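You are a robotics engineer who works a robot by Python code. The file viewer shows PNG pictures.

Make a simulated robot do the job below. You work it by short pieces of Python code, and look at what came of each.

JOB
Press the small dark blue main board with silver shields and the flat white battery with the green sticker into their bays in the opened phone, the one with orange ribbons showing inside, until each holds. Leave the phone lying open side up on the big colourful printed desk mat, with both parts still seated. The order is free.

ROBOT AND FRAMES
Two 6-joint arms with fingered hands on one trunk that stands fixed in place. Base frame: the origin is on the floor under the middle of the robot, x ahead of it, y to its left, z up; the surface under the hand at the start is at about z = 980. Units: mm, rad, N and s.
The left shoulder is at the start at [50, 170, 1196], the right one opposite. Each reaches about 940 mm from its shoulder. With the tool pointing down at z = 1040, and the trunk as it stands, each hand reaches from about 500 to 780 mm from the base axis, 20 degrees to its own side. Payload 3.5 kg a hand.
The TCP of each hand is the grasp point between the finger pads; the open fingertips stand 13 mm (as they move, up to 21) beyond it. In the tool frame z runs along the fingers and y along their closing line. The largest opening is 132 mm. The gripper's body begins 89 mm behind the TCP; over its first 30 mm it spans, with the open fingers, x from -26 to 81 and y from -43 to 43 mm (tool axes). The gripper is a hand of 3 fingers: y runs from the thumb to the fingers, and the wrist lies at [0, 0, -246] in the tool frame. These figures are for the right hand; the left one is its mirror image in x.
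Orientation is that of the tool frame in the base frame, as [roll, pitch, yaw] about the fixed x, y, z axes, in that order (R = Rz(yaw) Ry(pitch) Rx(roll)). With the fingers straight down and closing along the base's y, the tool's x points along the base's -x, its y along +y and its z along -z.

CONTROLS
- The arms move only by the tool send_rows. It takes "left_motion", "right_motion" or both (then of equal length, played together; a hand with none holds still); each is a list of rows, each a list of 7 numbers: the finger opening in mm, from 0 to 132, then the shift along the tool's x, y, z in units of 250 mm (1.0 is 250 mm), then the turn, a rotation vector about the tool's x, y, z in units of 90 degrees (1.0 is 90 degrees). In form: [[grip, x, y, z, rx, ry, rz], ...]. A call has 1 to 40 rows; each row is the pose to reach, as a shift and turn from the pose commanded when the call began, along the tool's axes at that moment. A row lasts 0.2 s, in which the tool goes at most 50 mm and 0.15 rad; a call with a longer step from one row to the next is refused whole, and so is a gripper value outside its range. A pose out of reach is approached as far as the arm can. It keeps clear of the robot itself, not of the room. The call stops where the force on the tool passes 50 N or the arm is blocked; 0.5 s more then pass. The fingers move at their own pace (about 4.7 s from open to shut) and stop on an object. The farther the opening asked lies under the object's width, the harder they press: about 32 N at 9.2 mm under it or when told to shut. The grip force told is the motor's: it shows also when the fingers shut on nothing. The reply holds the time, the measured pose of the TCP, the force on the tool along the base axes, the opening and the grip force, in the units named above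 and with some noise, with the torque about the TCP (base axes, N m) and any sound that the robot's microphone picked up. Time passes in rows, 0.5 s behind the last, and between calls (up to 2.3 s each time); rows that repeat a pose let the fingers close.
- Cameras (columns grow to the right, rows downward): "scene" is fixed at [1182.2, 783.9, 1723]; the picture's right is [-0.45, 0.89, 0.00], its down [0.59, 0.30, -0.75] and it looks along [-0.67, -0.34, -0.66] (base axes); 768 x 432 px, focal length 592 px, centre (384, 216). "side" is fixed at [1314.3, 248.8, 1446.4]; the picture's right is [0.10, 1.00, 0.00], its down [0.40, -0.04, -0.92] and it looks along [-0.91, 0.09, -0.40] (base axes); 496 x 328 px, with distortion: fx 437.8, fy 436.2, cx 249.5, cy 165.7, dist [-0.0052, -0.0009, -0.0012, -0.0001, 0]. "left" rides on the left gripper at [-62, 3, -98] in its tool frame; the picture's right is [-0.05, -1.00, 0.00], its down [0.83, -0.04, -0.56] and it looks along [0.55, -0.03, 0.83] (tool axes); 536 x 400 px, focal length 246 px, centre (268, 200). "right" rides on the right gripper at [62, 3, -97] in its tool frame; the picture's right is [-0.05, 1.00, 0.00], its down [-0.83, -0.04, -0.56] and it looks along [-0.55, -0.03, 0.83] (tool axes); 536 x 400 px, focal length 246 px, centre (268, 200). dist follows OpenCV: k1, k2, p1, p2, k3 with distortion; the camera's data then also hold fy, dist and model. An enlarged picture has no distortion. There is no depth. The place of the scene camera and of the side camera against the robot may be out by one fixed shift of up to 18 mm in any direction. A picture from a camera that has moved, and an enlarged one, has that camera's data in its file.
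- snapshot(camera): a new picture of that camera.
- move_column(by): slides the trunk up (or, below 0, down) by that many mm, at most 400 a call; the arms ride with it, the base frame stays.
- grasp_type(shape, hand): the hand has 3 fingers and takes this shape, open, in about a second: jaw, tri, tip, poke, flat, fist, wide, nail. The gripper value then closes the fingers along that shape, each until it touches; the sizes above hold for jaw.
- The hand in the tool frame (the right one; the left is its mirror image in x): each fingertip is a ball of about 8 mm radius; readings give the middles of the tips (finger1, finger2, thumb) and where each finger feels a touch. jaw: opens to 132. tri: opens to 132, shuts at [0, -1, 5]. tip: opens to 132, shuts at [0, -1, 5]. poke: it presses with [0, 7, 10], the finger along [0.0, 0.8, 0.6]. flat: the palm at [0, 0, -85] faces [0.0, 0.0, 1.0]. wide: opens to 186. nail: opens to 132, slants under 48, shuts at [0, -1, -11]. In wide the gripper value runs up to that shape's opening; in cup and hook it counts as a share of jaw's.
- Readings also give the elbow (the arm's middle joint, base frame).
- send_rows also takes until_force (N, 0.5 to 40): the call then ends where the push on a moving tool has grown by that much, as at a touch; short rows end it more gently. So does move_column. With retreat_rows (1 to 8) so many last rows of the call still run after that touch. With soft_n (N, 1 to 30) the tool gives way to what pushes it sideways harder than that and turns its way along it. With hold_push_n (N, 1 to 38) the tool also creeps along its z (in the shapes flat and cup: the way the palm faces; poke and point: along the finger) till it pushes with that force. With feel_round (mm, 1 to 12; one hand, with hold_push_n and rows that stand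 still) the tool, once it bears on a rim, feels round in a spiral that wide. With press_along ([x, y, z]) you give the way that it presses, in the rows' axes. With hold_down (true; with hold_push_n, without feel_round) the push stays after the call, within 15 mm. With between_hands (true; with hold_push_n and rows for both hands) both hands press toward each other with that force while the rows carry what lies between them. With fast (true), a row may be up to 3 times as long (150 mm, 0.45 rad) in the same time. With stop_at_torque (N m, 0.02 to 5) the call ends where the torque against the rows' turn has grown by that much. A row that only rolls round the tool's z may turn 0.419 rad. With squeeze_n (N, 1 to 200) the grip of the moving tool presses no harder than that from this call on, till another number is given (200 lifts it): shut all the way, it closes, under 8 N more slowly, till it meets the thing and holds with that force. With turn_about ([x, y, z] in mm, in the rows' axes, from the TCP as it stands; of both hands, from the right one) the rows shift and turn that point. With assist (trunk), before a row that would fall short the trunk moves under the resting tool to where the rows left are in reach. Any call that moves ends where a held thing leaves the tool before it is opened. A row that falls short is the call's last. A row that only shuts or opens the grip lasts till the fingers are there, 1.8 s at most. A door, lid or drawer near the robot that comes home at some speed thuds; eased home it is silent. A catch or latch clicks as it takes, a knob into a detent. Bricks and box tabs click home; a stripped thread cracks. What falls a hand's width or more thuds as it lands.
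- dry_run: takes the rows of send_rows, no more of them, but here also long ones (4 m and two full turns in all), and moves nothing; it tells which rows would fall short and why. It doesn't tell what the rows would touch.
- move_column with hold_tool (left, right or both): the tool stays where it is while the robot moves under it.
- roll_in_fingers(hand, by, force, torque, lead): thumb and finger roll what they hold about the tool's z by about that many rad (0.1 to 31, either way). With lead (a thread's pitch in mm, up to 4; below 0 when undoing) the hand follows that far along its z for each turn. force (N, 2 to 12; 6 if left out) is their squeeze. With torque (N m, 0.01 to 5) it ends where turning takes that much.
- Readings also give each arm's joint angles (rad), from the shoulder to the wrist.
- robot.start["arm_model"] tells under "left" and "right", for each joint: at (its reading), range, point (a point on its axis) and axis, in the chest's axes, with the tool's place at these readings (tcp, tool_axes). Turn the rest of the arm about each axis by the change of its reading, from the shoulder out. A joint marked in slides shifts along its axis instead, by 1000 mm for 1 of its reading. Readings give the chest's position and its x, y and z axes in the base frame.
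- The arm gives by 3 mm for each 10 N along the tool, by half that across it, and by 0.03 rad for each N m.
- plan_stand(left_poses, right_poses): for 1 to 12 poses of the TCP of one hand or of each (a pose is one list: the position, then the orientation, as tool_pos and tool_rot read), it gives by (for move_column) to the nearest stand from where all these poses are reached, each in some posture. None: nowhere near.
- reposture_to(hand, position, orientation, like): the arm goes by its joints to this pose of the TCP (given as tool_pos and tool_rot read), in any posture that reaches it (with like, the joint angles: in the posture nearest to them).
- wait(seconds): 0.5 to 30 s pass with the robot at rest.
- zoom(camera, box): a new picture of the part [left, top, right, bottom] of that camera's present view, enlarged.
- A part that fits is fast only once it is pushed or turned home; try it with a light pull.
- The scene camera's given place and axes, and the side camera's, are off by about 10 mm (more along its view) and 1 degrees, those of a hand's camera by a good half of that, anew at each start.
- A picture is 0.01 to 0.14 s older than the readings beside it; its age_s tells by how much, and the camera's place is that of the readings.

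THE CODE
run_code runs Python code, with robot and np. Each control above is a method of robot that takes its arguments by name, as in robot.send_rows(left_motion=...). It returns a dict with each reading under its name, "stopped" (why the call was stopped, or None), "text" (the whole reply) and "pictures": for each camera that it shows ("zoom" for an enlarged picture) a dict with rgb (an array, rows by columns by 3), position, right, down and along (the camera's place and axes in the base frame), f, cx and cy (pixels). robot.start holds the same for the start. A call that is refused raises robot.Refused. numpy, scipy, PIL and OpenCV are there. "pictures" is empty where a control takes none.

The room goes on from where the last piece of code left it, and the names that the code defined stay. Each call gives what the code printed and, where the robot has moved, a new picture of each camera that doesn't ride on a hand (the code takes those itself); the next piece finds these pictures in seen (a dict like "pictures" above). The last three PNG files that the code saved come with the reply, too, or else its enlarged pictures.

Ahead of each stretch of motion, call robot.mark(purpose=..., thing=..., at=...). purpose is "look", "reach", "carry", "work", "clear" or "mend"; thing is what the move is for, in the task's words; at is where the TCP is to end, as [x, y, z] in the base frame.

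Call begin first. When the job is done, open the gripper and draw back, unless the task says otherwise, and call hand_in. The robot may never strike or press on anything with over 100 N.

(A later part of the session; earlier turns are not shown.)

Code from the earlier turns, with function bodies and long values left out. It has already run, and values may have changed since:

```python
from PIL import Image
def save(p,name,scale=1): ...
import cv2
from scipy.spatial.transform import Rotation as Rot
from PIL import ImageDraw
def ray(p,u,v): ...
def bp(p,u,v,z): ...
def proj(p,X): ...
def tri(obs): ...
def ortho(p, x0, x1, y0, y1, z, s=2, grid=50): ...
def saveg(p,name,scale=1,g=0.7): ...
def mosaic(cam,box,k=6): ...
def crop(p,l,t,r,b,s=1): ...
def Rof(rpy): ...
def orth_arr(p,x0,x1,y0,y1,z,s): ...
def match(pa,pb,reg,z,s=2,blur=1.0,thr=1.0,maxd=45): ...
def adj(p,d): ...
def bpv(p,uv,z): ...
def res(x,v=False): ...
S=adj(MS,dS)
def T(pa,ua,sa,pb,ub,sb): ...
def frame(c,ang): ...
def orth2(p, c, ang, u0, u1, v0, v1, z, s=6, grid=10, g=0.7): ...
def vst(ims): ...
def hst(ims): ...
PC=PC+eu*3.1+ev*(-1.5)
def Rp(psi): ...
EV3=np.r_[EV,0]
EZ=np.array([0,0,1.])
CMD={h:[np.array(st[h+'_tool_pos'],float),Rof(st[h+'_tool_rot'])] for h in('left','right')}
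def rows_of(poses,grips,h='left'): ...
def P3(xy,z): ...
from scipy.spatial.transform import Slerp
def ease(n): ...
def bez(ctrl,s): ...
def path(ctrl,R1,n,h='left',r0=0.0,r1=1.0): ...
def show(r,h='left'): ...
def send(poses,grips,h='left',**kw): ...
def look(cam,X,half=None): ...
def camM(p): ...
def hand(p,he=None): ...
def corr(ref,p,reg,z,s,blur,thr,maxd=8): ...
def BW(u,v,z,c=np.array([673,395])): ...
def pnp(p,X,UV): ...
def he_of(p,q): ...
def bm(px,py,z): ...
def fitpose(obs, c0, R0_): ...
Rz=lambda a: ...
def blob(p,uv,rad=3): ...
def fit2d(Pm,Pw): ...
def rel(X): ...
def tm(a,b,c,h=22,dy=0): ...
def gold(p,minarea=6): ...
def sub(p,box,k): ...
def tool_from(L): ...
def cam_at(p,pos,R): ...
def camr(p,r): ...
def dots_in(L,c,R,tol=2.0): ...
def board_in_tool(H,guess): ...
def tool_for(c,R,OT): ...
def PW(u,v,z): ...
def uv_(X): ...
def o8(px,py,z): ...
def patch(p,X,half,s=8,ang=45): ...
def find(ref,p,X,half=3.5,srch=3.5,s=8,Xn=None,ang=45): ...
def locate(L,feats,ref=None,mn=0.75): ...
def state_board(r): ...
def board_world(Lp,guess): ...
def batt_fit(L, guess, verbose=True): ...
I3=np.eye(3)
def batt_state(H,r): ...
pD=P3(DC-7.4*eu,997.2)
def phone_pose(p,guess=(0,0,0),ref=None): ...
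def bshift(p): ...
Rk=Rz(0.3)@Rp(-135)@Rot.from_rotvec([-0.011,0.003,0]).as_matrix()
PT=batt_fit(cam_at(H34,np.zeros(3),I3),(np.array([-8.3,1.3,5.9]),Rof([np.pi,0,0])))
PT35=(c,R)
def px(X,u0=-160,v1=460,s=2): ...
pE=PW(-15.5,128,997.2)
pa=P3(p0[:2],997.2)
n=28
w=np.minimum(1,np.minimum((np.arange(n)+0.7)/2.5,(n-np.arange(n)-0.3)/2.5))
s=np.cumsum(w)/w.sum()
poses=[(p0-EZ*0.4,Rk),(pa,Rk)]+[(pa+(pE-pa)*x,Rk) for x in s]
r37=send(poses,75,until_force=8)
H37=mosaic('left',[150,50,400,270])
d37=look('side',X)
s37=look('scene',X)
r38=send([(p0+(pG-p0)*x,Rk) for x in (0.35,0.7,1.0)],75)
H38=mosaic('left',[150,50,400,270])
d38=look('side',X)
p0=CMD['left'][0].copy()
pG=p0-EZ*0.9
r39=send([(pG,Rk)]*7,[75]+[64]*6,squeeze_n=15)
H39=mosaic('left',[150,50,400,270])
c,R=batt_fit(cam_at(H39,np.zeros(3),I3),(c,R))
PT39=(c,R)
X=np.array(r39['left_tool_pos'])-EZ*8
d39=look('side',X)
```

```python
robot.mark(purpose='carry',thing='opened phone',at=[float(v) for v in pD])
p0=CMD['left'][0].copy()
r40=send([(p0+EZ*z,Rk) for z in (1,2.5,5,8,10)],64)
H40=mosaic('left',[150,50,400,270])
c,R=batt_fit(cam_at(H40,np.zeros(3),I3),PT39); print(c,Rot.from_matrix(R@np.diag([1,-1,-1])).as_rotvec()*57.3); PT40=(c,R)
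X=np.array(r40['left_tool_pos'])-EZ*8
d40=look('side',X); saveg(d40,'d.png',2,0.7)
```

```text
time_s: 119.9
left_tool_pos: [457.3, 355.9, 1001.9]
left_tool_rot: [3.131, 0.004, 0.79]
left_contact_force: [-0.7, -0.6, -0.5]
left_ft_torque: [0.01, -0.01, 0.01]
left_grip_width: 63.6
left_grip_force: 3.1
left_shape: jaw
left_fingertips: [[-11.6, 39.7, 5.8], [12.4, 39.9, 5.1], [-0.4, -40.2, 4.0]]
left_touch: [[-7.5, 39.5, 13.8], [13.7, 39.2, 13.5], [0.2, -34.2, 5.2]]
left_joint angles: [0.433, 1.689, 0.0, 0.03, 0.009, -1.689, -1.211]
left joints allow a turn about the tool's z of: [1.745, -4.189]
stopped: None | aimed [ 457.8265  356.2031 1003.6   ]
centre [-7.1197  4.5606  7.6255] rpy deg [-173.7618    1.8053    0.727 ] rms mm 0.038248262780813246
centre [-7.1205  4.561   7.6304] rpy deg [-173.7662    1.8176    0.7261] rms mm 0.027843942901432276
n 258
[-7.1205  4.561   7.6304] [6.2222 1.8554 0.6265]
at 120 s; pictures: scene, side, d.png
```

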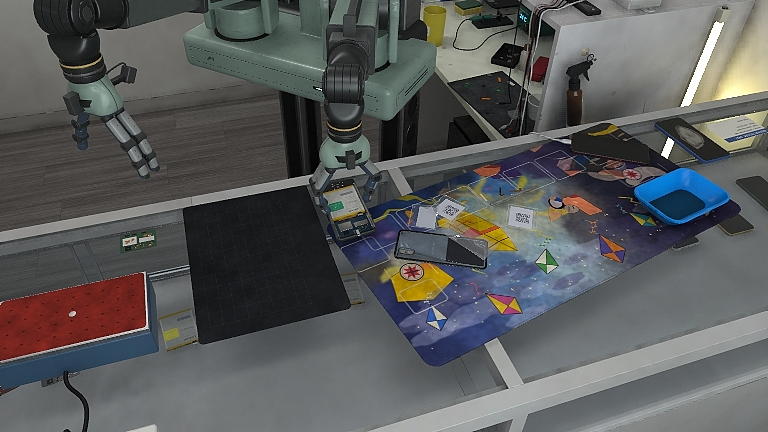

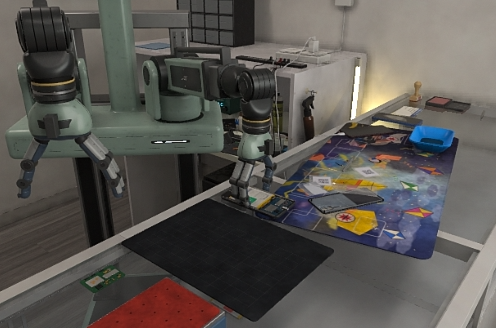

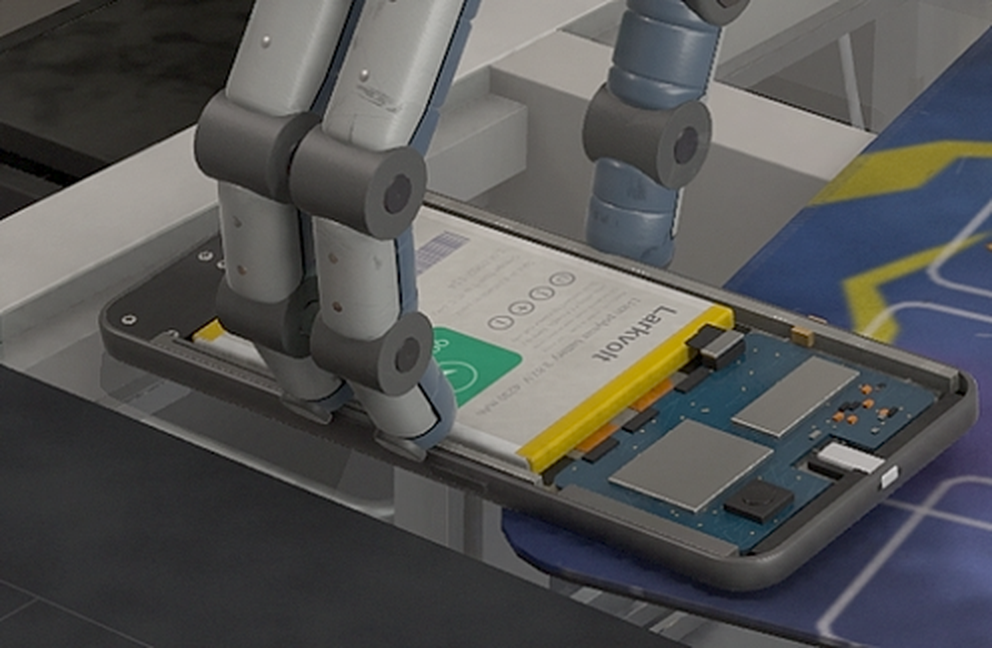

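```python
T=np.array(r40['left_tool_pos']);Rm=Rof(r40['left_tool_rot'])
X=T+Rm@np.array([0,40,13.])
zs=[look('side',X) for _ in range(4)]
z=dict(zs[0]); z['rgb']=np.mean([np.asarray(q['rgb'],float) for q in zs],0)
q=proj(z,X)
a=(255*(z['rgb']/255.)**0.5).astype(np.uint8)
Image.fromarray(a).crop((int(q[0]-75),int(q[1]-50),int(q[0]+75),int(q[1]+50))).resize((1200,800),Image.BICUBIC).save('a.png')
hs=[robot.zoom(camera='left',box=[140,150,260,240])['pictures']['zoom'] for _ in range(4)]
h=dict(hs[0]); h['rgb']=np.mean([np.asarray(q['rgb'],float) for q in hs],0); saveg(h,'b.png',2,0.5)
zs=[look('scene',T-EZ*8) for _ in range(3)]
z=dict(zs[0]); z['rgb']=np.mean([np.asarray(q['rgb'],float) for q in zs],0); saveg(z,'c.png',2,0.55)
```

```text
at 120 s; pictures: a.png, b.png, c.png
```

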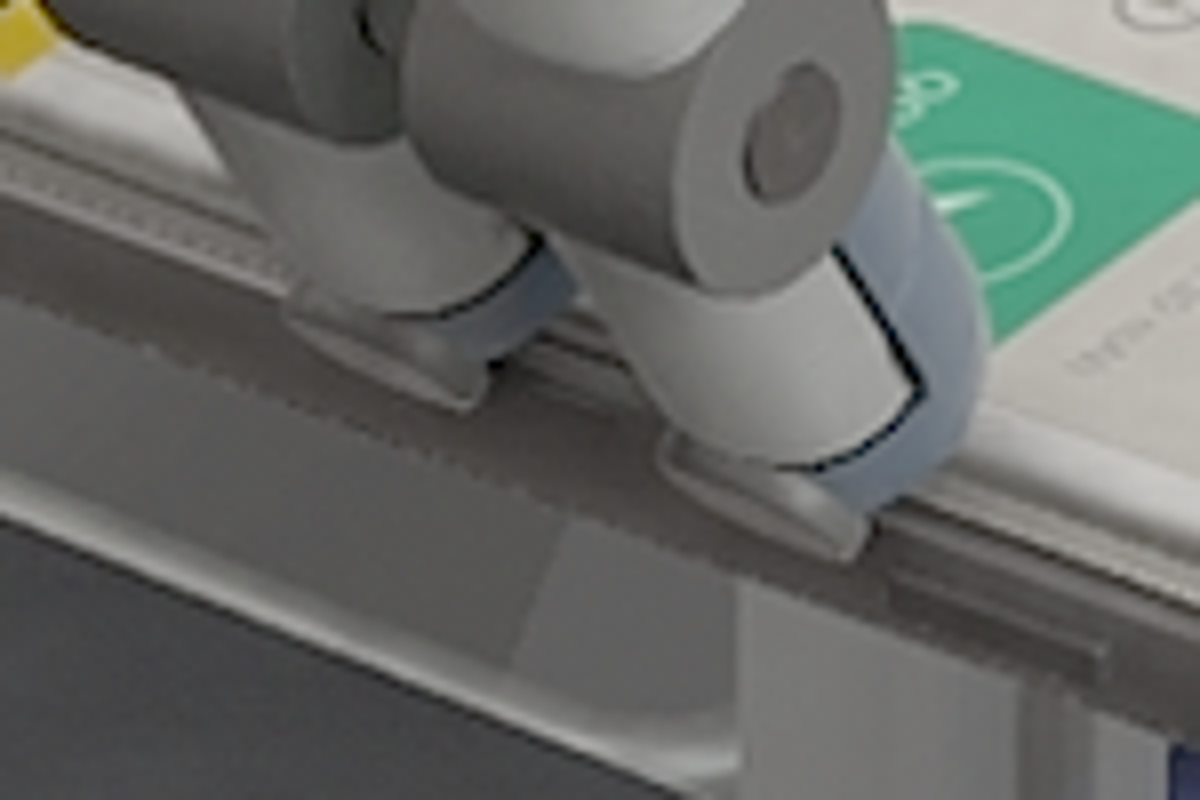

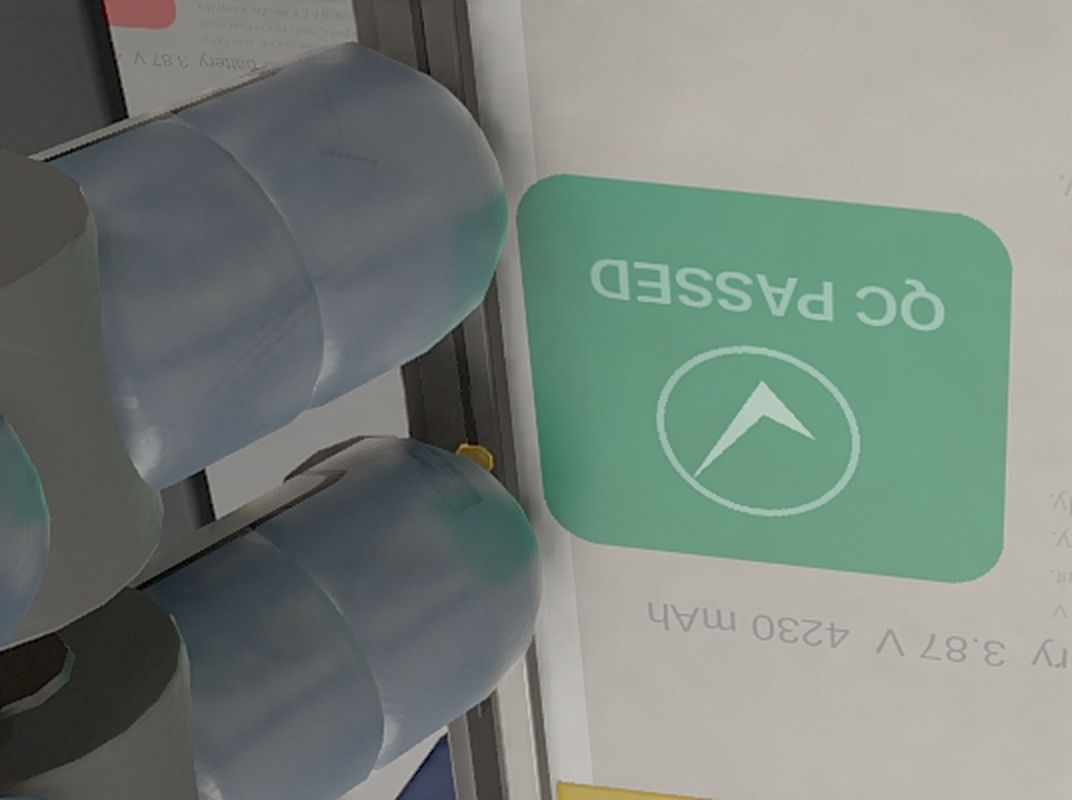

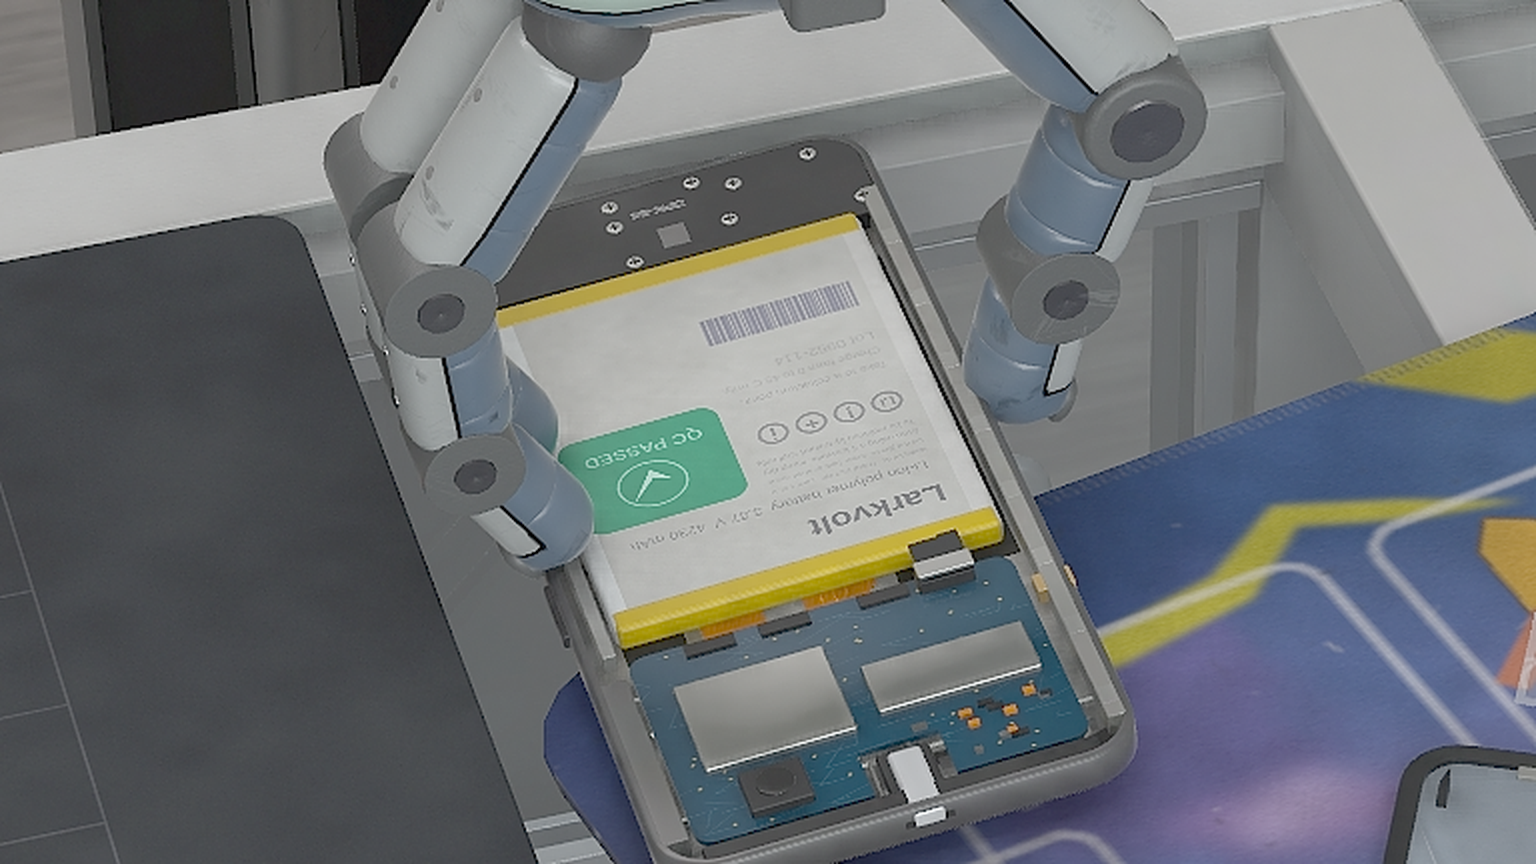

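```python
p0,Rc=CMD['left']
def levelR(PTx,dyaw=0): return Rz(dyaw)@Rk@PT[1]@PTx[1].T
R1=levelR(PT40,-0.6)
cb=p0+Rc@PT40[0]
p1=cb+EZ*1.3-R1@PT40[0]
robot.mark(purpose='mend',thing='opened phone',at=[float(v) for v in p1])
r41=send([(p0,Rc)]*3,59,squeeze_n=6)
H41=mosaic('left',[150,50,400,270])
c,R=batt_fit(cam_at(H41,np.zeros(3),I3),PT40); print(c,Rot.from_matrix(R@np.diag([1,-1,-1])).as_rotvec()*57.3); PT41=(c,R)
if r41['left_grip_force']>4.5 and abs(c[2]-PT40[0][2])<0.4 and r41['left_grip_width']>61.5:
    sl=Slerp([0,1],Rot.from_matrix([Rc,R1]))
    poses=[(cb+EZ*1.3*s*s-sl(s).as_matrix()@PT40[0],sl(s).as_matrix()) for s in ease(6)]
    r42=send(poses+[poses[-1]]*2,59)
    H42=mosaic('left',[150,50,400,270])
    c,R=batt_fit(cam_at(H42,np.zeros(3),I3),PT41); print(c,Rot.from_matrix(R@np.diag([1,-1,-1])).as_rotvec()*57.3); PT42=(c,R)
X=np.array(r40['left_tool_pos'])-EZ*8
d42=look('side',X); saveg(d42,'d.png',2,0.7)
```

```text
time_s: 120.7
left_tool_pos: [457.4, 355.9, 1001.9]
left_tool_rot: [3.131, 0.004, 0.79]
left_contact_force: [0.0, 0.4, -1.0]
left_mean force: [-0.09, -0.21, -1.05]
left_ft_torque: [0.01, -0.01, -0.03]
left_grip_width: 63.6
left_grip_force: 5.9
left_shape: jaw
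left_fingertips: [[-11.6, 39.7, 5.8], [12.4, 39.9, 5.1], [-0.4, -40.2, 4.0]]
left_touch: [[-9.2, 39.4, 13.6], [13.5, 40.8, 13.7], [-0.1, -34.3, 4.7]]
left_joint angles: [0.433, 1.689, 0.0, 0.031, 0.009, -1.688, -1.211]
left joints allow a turn about the tool's z of: [1.745, -4.189]
stopped: None | aimed [ 457.8265  356.2031 1003.6   ]
centre [-7.1406  4.4598  7.7526] rpy deg [-173.8454    1.9401    0.6872] rms mm 0.03231996987010135
centre [-7.1578  4.459   7.7288] rpy deg [-173.8506    1.9458    0.6983] rms mm 0.036347109712498625
n 246
[-7.1578  4.459   7.7288] [6.1373 1.9815 0.5932]
time_s: 122.4
left_tool_pos: [456.7, 355.7, 1003.1]
left_tool_rot: [3.032, 0.033, 0.791]
left_contact_force: [-0.6, -0.7, -1.6]
left_mean force: [0.06, -0.2, -1.28]
left_ft_torque: [-0.02, 0.07, -0.01]
left_grip_width: 63.6
left_grip_force: 6.1
left_shape: jaw
left_fingertips: [[-11.6, 39.7, 5.8], [12.4, 39.9, 5.1], [-0.4, -40.2, 4.0]]
left_touch: [[-8.7, 40.0, 14.0], [13.8, 41.6, 14.5], [0.1, -33.6, 5.0]]
left_joint angles: [0.492, 1.689, 0.0, 0.028, 0.113, -1.684, -1.258]
left joints allow a turn about the tool's z of: [1.745, -4.189]
stopped: None | aimed [ 457.4396  356.8772 1004.1746]
centre [-7.1407  4.4183  7.7255] rpy deg [-173.8736    1.9241    0.698 ] rms mm 0.03188459039788336
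centre [-7.142   4.416   7.7314] rpy deg [-173.8735    1.9405    0.7016] rms mm 0.027982850838960925
n 256
[-7.142   4.416   7.7314] [6.1144 1.9763 0.5972]
at 122 s; pictures: scene, side, d.png
```

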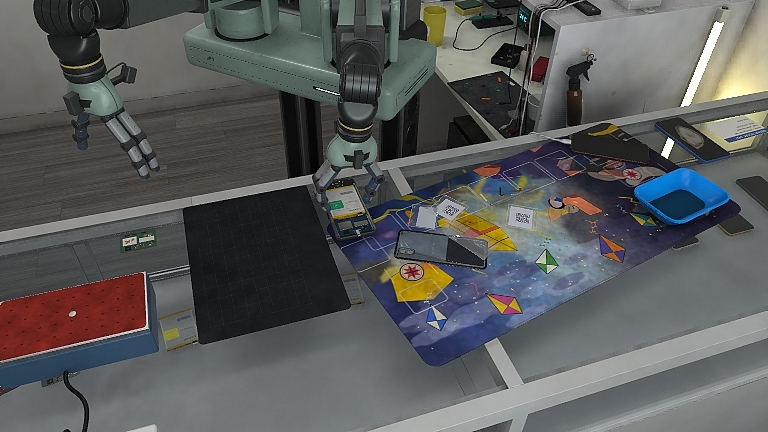

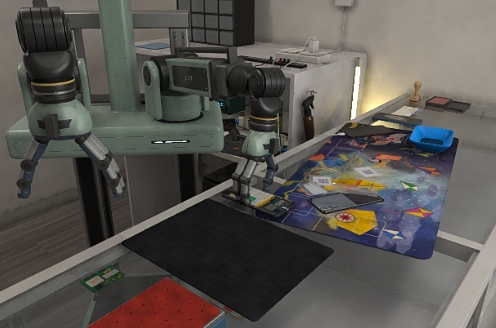

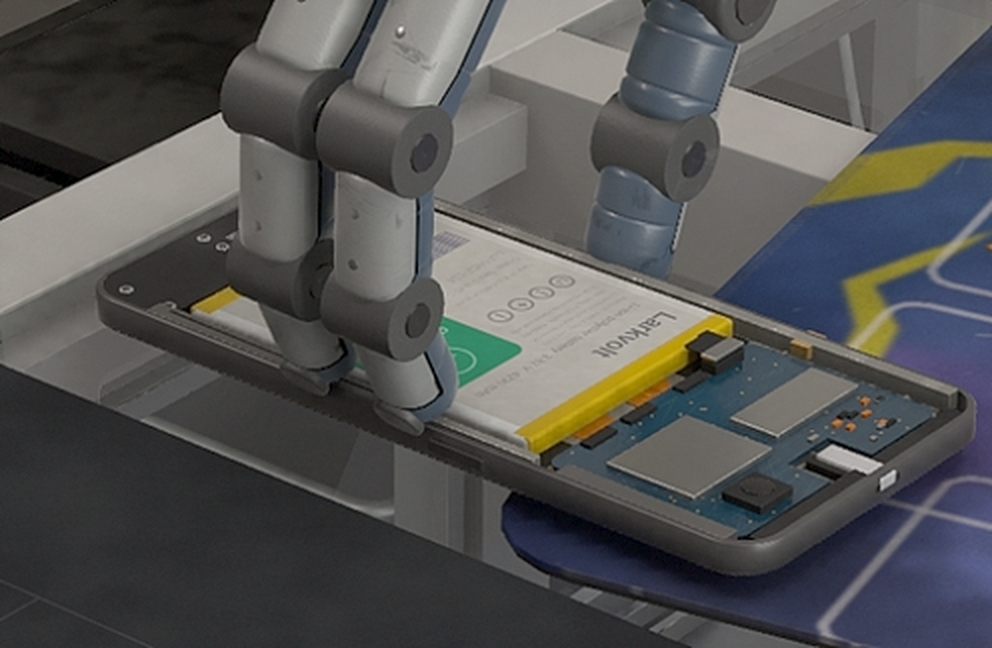

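```python
p0,Rc=CMD['left']
cb=p0+Rc@PT42[0]; Rb=Rc@PT42[1]
print('battery centre',uv_(cb),Rot.from_matrix(Rb).as_euler('xyz',degrees=True))
pc0=cb+Rb[:,0]*16.06+Rb[:,1]*0.69     # phone centre at battery-top height (commanded frame)
off=Rc.T@(pc0-p0); print('phone centre',uv_(pc0),off)
zb=pc0[2]
Rl=levelR(PT42,0); TURN=56
Rend=Rz(TURN)@Rl@Rot.from_rotvec([np.radians(2.0),0,0]).as_matrix()
n=24
ctrl=[pc0,PW(10,112,zb+16),PW(170,70,zb+9),PW(246,130,zb+12),PW(246,221,zb+1.5)]
poses=[]
for s in ease(n):
    t=np.clip((s-0.25)/0.7,0,1); t=t*t*(3-2*t)
    R=Slerp([0,1],Rot.from_matrix([Rc,Rend]))(t).as_matrix()
    poses.append((bez(ctrl,s)-R@off,R))
carry=poses
cover=np.array([(72,205),(139,170),(212,312),(146,350)],np.float32)
im=orth2(S,PC,45,-160,400,-160,460,982.95,s=2,grid=40,g=0.65); d=ImageDraw.Draw(im,'RGBA')
for i,(p,R) in enumerate(poses):
    cc=p+R@off; B=R@PT42[1]
    pts=[cc+B[:,0]*a+B[:,1]*b-B[:,2]*7.6 for a,b in((81.5,37.6),(81.5,-37.6),(-81.5,-37.6),(-81.5,37.6),(81.5,37.6))]
    ed=[pts[k]+(pts[k+1]-pts[k])*t for k in range(4) for t in np.linspace(0,1,30)]
    th=p+R@np.array([0,-46,13.])
    dd=lambda x:-cv2.pointPolygonTest(cover,tuple(float(v) for v in uv_(x)[:2]),True)
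    print(i,uv_(cc),'clear phone %.0f thumb %.0f'%(min(map(dd,ed)),dd(th)),'z corners',np.round([x[2] for x in pts[:4]],1),'thumb z %.1f'%th[2])
    if i%3==2: d.line([px(x) for x in pts],fill=(255,255,255,255 if i==n-1 else 110),width=2 if i==n-1 else 1); q=px(th); d.ellipse([q[0]-10,q[1]-10,q[0]+10,q[1]+10],outline=(255,0,0,255))
d.line([px(PW(a,b,0)) for a,b in list(cover)+[cover[0]]],fill=(0,255,0,255))
im.crop((0,100,1120,960)).save('map.png')
print(robot.dry_run(left_motion=rows_of(poses+[(poses[-1][0]-EZ*8,Rend),(poses[-1][0]+np.array([-30,-30,110]),Rend)],59))['text'])
```

```text
battery centre [-22.6  122.65 997.18] [-0.4438 -0.544  44.76  ]
phone centre [ -6.54 123.27 997.33] [8.9135 3.9265 7.1139]
0 [ -6.18 123.04 997.65] clear phone 38 thumb 94 z corners [990.5 991.1 989.6 989. ] thumb z 986.3
1 [ -4.91 122.32 998.54] clear phone 38 thumb 93 z corners [991.4 992.  990.5 989.9] thumb z 987.2
2 [ -2.18 121.04 999.84] clear phone 38 thumb 91 z corners [992.7 993.3 991.8 991.2] thumb z 988.5
3 [   2.72  119.13 1001.37] clear phone 37 thumb 87 z corners [994.2 994.8 993.3 992.7] thumb z 990.1
4 [  10.46  116.62 1002.95] clear phone 36 thumb 81 z corners [995.8 996.4 994.9 994.3] thumb z 991.6
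5 [  21.48  113.63 1004.43] clear phone 34 thumb 73 z corners [997.3 997.9 996.3 995.8] thumb z 993.1
6 [  35.96  110.46 1005.7 ] clear phone 30 thumb 64 z corners [998.6 999.2 997.6 997. ] thumb z 994.4
7 [  53.68  107.52 1006.69] clear phone 25 thumb 56 z corners [ 999.6 1000.2  998.6  998. ] thumb z 995.4
8 [  74.11  105.32 1007.38] clear phone 26 thumb 49 z corners [1000.3 1000.8  999.3  998.8] thumb z 996.1
9 [  96.43  104.4  1007.77] clear phone 24 thumb 42 z corners [1000.6 1001.   999.7  999.3] thumb z 996.6
10 [ 119.65  105.26 1007.9 ] clear phone 23 thumb 33 z corners [1000.8 1000.9  999.8  999.7] thumb z 996.9
11 [ 142.72  108.27 1007.8 ] clear phone 23 thumb 24 z corners [1000.7 1000.5  999.7  999.9] thumb z 997.0
12 [ 164.62  113.65 1007.5 ] clear phone 24 thumb 15 z corners [1000.5 1000.   999.3  999.9] thumb z 997.0
13 [ 184.49  121.43 1007.04] clear phone 27 thumb 17 z corners [1000.2  999.3  998.7  999.6] thumb z 996.8
14 [ 201.69  131.4  1006.42] clear phone 31 thumb 25 z corners [999.8 998.5 997.9 999.2] thumb z 996.4
15 [ 215.86  143.16 1005.66] clear phone 35 thumb 31 z corners [999.2 997.6 996.9 998.5] thumb z 995.8
16 [ 226.87  156.13 1004.76] clear phone 38 thumb 34 z corners [998.5 996.7 995.8 997.6] thumb z 995.1
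17 [ 234.89  169.63 1003.74] clear phone 39 thumb 35 z corners [997.7 995.6 994.6 996.6] thumb z 994.2
18 [ 240.26  182.89 1002.64] clear phone 38 thumb 34 z corners [996.7 994.5 993.4 995.6] thumb z 993.1
19 [ 243.49  195.17 1001.53] clear phone 35 thumb 31 z corners [995.6 993.4 992.3 994.4] thumb z 992.0
20 [ 245.16  205.72 1000.49] clear phone 31 thumb 28 z corners [994.6 992.4 991.2 993.4] thumb z 991.0
21 [245.82 213.91 999.63] clear phone 28 thumb 25 z corners [993.7 991.5 990.4 992.5] thumb z 990.1
22 [245.99 219.16 999.04] clear phone 26 thumb 23 z corners [993.1 990.9 989.8 992. ] thumb z 989.6
23 [246.   221.   998.83] clear phone 25 thumb 22 z corners [992.9 990.7 989.6 991.7] thumb z 989.3
every row is in reach
left fingertips at the last pose, as now bent (base frame): [[585.0, 565.0, 1111.0], [580.0, 588.0, 1111.0], [503.0, 560.0, 1107.0]]
at 122 s; pictures: scene, side, map.png
```

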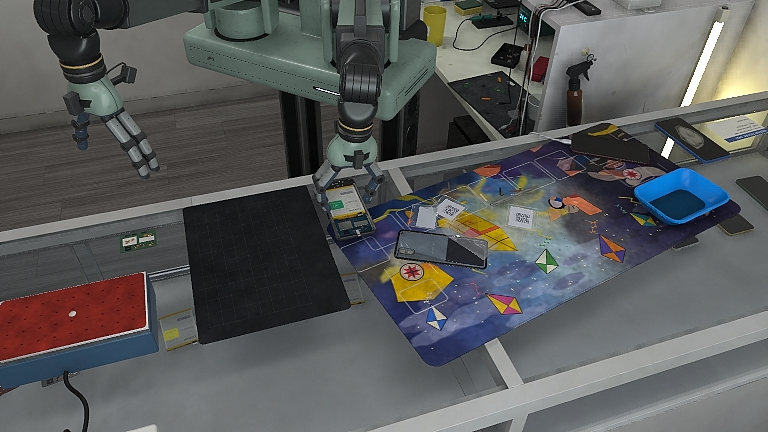

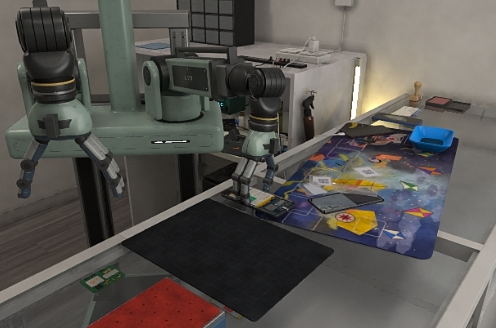

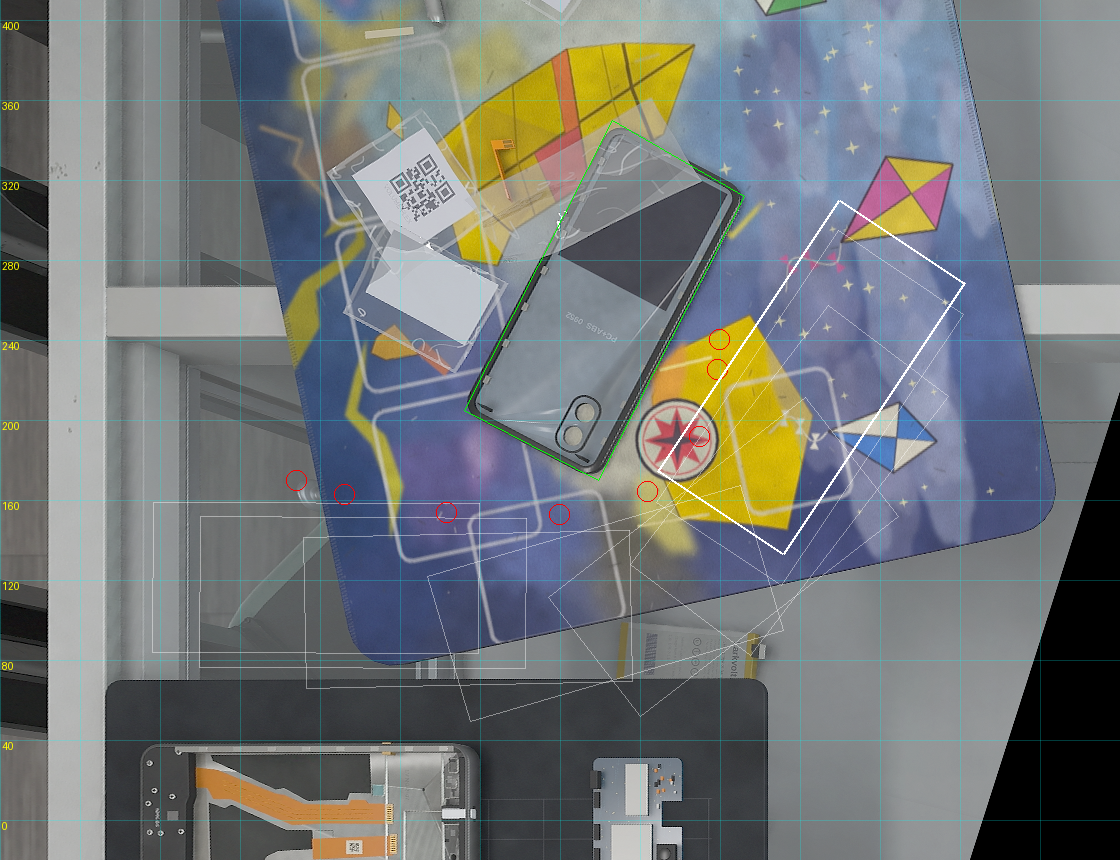

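```python
TURN=60
Rend=Rz(TURN)@Rl@Rot.from_rotvec([np.radians(2.0),0,0]).as_matrix()
n=26
ctrl=[pc0,PW(10,112,zb+17),PW(172,68,zb+8),PW(248,130,zb+11),PW(247,228,zb+0.5)]
poses=[]
for s in ease(n):
    t=np.clip((s-0.25)/0.7,0,1); t=t*t*(3-2*t)
    R=Slerp([0,1],Rot.from_matrix([Rc,Rend]))(t).as_matrix()
    poses.append((bez(ctrl,s)-R@off,R))
txt=robot.dry_run(left_motion=rows_of(poses+[(poses[-1][0]-EZ*8+Rend[:,1]*6,Rend)],59))['text']; print(txt)
assert txt.startswith('every row')
robot.mark(purpose='carry',thing='opened phone',at=[float(v) for v in poses[-1][0]-EZ*4])
r43=send(poses,59)
H43=mosaic('left',[150,50,400,270])
c,R=batt_fit(cam_at(H43,np.zeros(3),I3),PT42); print(c,Rot.from_matrix(R@np.diag([1,-1,-1])).as_rotvec()*57.3); PT43=(c,R)
X=np.array(r43['left_tool_pos'])-EZ*8
d43=look('side',X); saveg(d43,'d.png',2,0.7)
s43=look('scene',X); saveg(s43,'s.png',1.5,0.7)
saveg(robot.snapshot(camera='left')['pictures']['left'],'l.png',2,0.7)
```

```text
every row is in reach
left fingertips at the last pose, as now bent (base frame): [[617.0, 605.0, 992.0], [610.0, 628.0, 993.0], [536.0, 594.0, 988.0]]
time_s: 128.0
left_tool_pos: [569.4, 603.7, 1002.6]
left_tool_rot: [3.068, 0.03, 1.85]
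left_contact_force: [-0.5, -0.4, -1.5]
left_ft_torque: [-0.02, -0.01, 0.01]
left_grip_width: 63.6
left_grip_force: 6.3
left_shape: jaw
left_fingertips: [[-11.6, 39.7, 5.8], [12.4, 39.9, 5.1], [-0.4, -40.2, 4.0]]
left_touch: [[-7.8, 39.8, 14.1], [14.2, 40.4, 14.2], [-0.5, -34.5, 4.3]]
left_joint angles: [0.717, 1.651, 0.0, 0.244, 0.058, -1.597, -0.435]
left joints allow a turn about the tool's z of: [2.443, -3.316]
stopped: None | aimed [ 570.2433  603.4858 1004.8614]
centre [-7.1285  4.4335  7.7555] rpy deg [-173.8623    1.9371    0.6958] rms mm 0.019724189552561503
centre [-7.133   4.4333  7.744 ] rpy deg [-173.8637    1.9227    0.7015] rms mm 0.026024258306190092
n 231
[-7.133   4.4333  7.744 ] [6.1244 1.9586 0.5979]
at 128 s; pictures: scene, side, d.png, s.png, l.png
```

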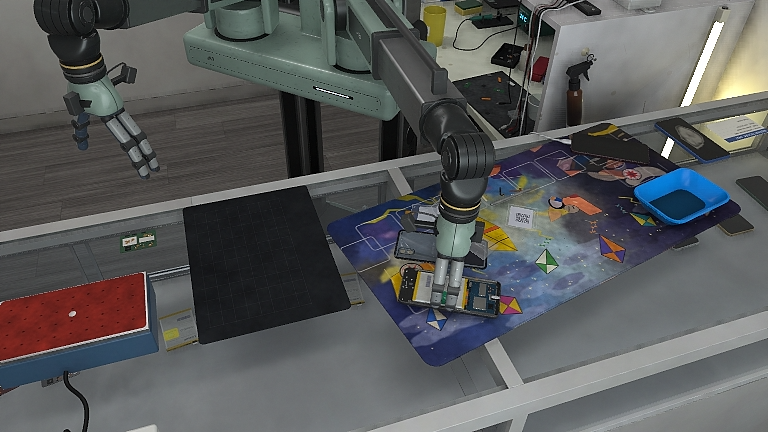

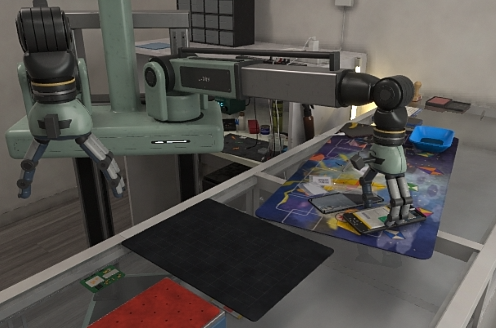

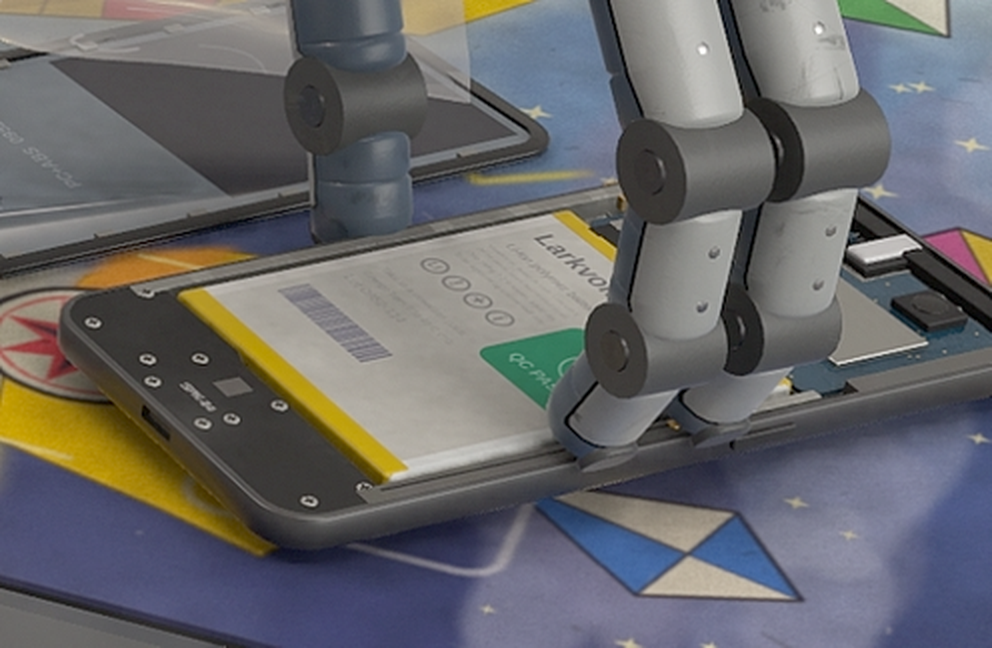

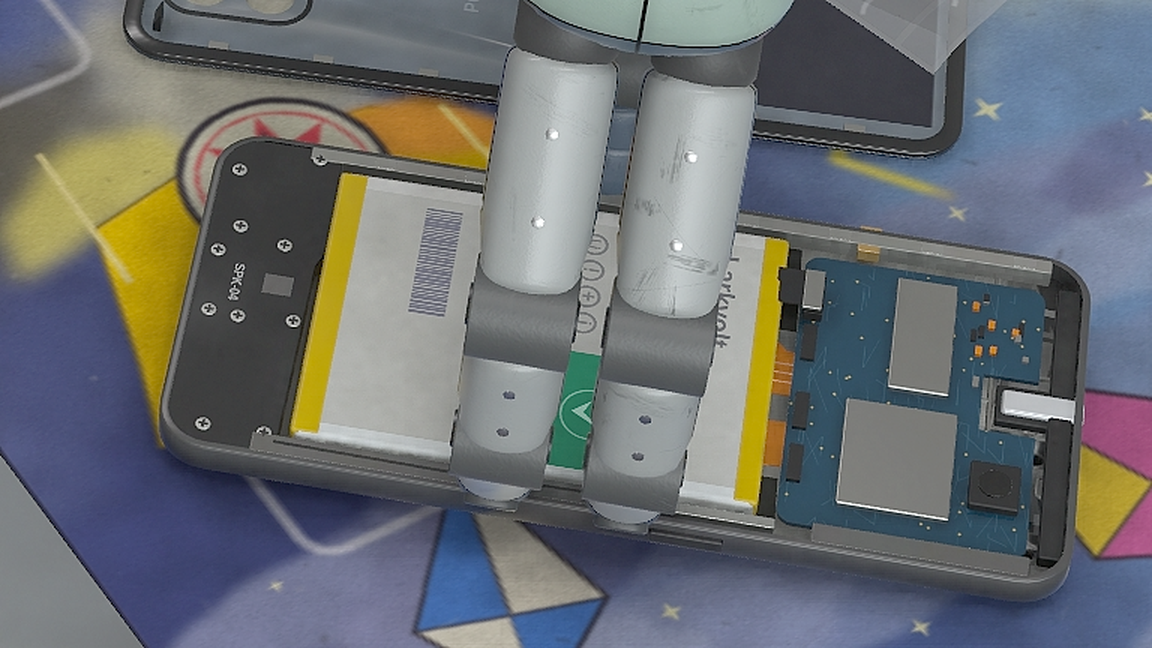

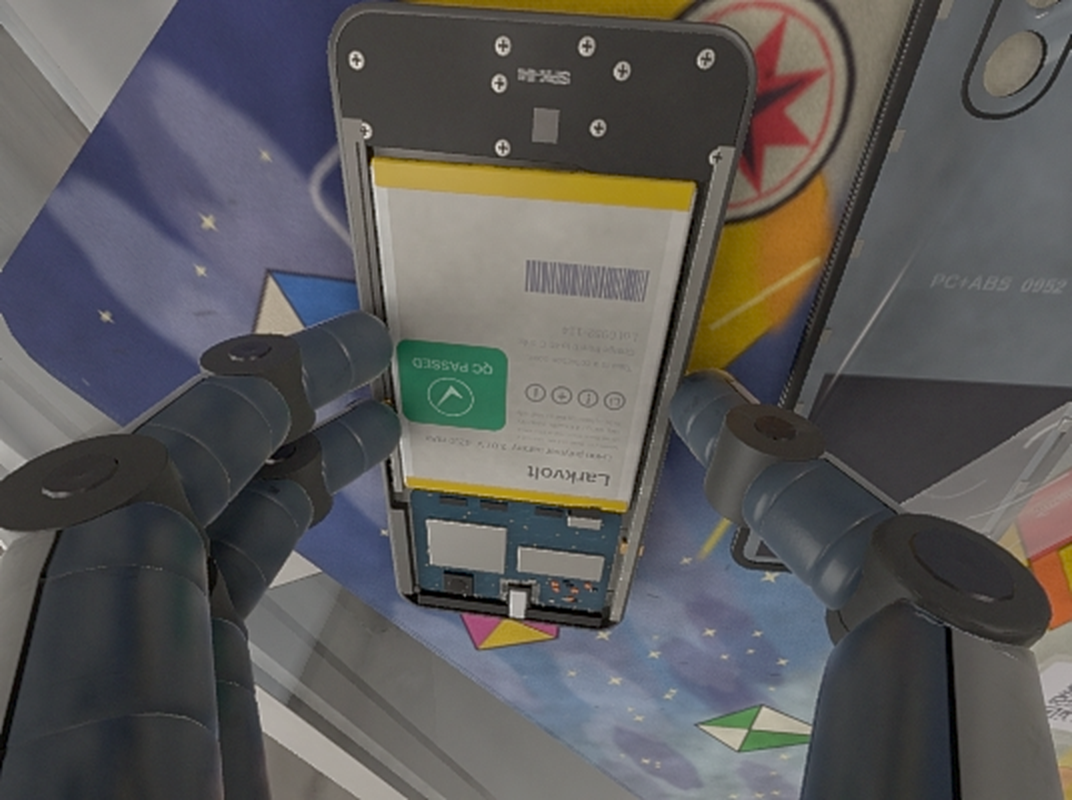

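```python
p0,Rc=CMD['left']
robot.mark(purpose='carry',thing='opened phone',at=[float(v) for v in p0-EZ*5])
zs=[1,2,2.8,3.4,3.9,4.4,4.9,5.4,5.9,6.4,6.9,7.4,7.9]
r44=send([(p0-EZ*z,Rc) for z in zs],59,until_force=1.8)
H44=mosaic('left',[150,50,400,270])
c,R=batt_fit(cam_at(H44,np.zeros(3),I3),PT43); print(c,Rot.from_matrix(R@np.diag([1,-1,-1])).as_rotvec()*57.3); PT44=(c,R)
d44=look('side',X); saveg(d44,'d.png',2,0.7)
```

```text
time_s: 129.6
left_tool_pos: [568.9, 603.5, 1000.1]
left_tool_rot: [3.068, 0.03, 1.85]
left_contact_force: [0.1, -0.2, -1.8]
left_ft_torque: [-0.02, 0.03, 0.04]
left_grip_width: 63.6
left_grip_force: 6.0
left_shape: jaw
left_fingertips: [[-11.6, 39.7, 5.8], [12.4, 39.9, 5.1], [-0.4, -40.2, 4.0]]
left_touch: [[-9.6, 41.6, 13.9], [14.0, 40.8, 13.3], [-0.2, -34.4, 4.6]]
left_joint angles: [0.716, 1.648, 0.0, 0.244, 0.058, -1.593, -0.433]
left joints allow a turn about the tool's z of: [2.443, -3.316]
stopped in row 5 (left hand): the force on the tool changed by as much as was asked; the commanded pose now lies on the row's line, as far along as the tool got
stopped: stopped in row 5 (left hand): the force on the tool changed by as much as was asked; the commanded pose now lies on the row's line, as far along as the tool got | aimed [570.2433 603.4858 996.9614]
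centre [-7.1316  4.539   7.6872] rpy deg [-173.8093    1.8411    0.6745] rms mm 0.02704653187210045
centre [-7.1328  4.5389  7.6779] rpy deg [-173.8043    1.8286    0.6766] rms mm 0.029786037259467643
n 232
[-7.1328  4.5389  7.6779] [6.1848 1.8635 0.577 ]
at 130 s; pictures: scene, side, d.png
```

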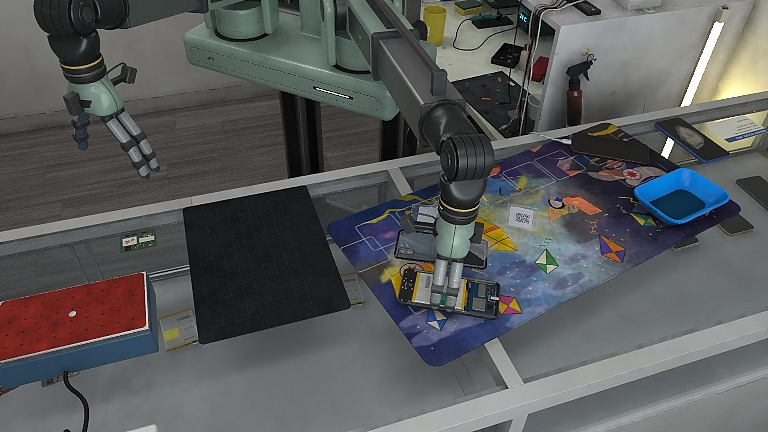

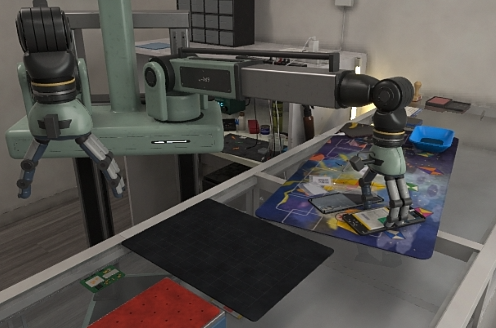

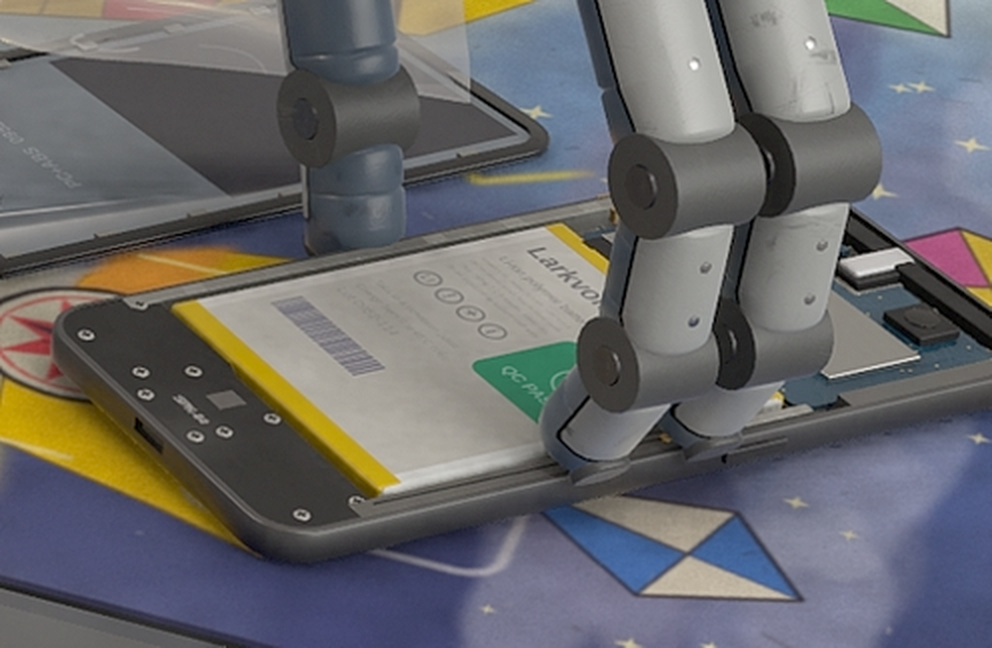

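```python
p0,Rc=CMD['left']
r45=send([(p0-EZ*z,Rc) for z in (0.7,1.4)],59)
p0,Rc=CMD['left']
if r45['left_contact_force'][2]>-0.9:
    robot.mark(purpose='clear',thing='opened phone',at=[float(v) for v in p0])
    r46=send([(p0,Rc)],78)
H46=mosaic('left',[150,50,400,270])
c,R=batt_fit(cam_at(H46,np.zeros(3),I3),PT44); print(c,Rot.from_matrix(R@np.diag([1,-1,-1])).as_rotvec()*57.3); PT46=(c,R)
d46=look('side',X); saveg(d46,'d.png',2,0.7)
saveg(robot.snapshot(camera='left')['pictures']['left'],'l.png',2,0.7)
```

```text
time_s: 130.1
left_tool_pos: [568.7, 604.0, 999.9]
left_tool_rot: [3.068, 0.03, 1.85]
left_contact_force: [0.6, -1.1, 0.3]
left_ft_torque: [-0.04, 0.03, 0.01]
left_grip_width: 63.6
left_grip_force: 5.7
left_shape: jaw
left_fingertips: [[-11.6, 39.7, 5.8], [12.4, 39.9, 5.1], [-0.4, -40.2, 4.0]]
left_touch: [[-8.2, 40.9, 13.6], [14.0, 41.3, 13.8], [0.6, -37.3, 7.1]]
left_joint angles: [0.717, 1.648, 0.0, 0.244, 0.058, -1.593, -0.435]
left joints allow a turn about the tool's z of: [2.443, -3.316]
stopped: None | aimed [568.9 603.5 998.7]
time_s: 131.4
left_tool_pos: [568.9, 603.4, 999.8]
left_tool_rot: [3.071, 0.029, 1.849]
left_contact_force: [1.5, 0.2, 2.8]
left_mean force: [0.8, 0.51, 2.37]
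left_ft_torque: [-0.04, 0.13, -0.01]
left_grip_width: 79.5
left_grip_force: 0.0
left_shape: jaw
left_fingertips: [[-12.2, 46.7, 5.8], [12.8, 48.1, 5.8], [-0.2, -48.6, 4.2]]
left_touch: [-, -, [4.7, -55.0, 13.0]]
left_joint angles: [0.716, 1.648, 0.0, 0.244, 0.056, -1.593, -0.433]
left joints allow a turn about the tool's z of: [2.443, -3.316]
stopped: None | aimed [568.9 603.5 998.7]
centre [-6.5379  4.5017  9.0566] rpy deg [-176.1955    1.6959    0.5768] rms mm 0.030199114441609918
centre [-6.5495  4.5022  9.0361] rpy deg [-176.1899    1.6823    0.5798] rms mm 0.029150436766127576
n 241
[-6.5495  4.5022  9.0361] [3.8016 1.7011 0.5236]
at 131 s; pictures: scene, side, d.png, l.png
```

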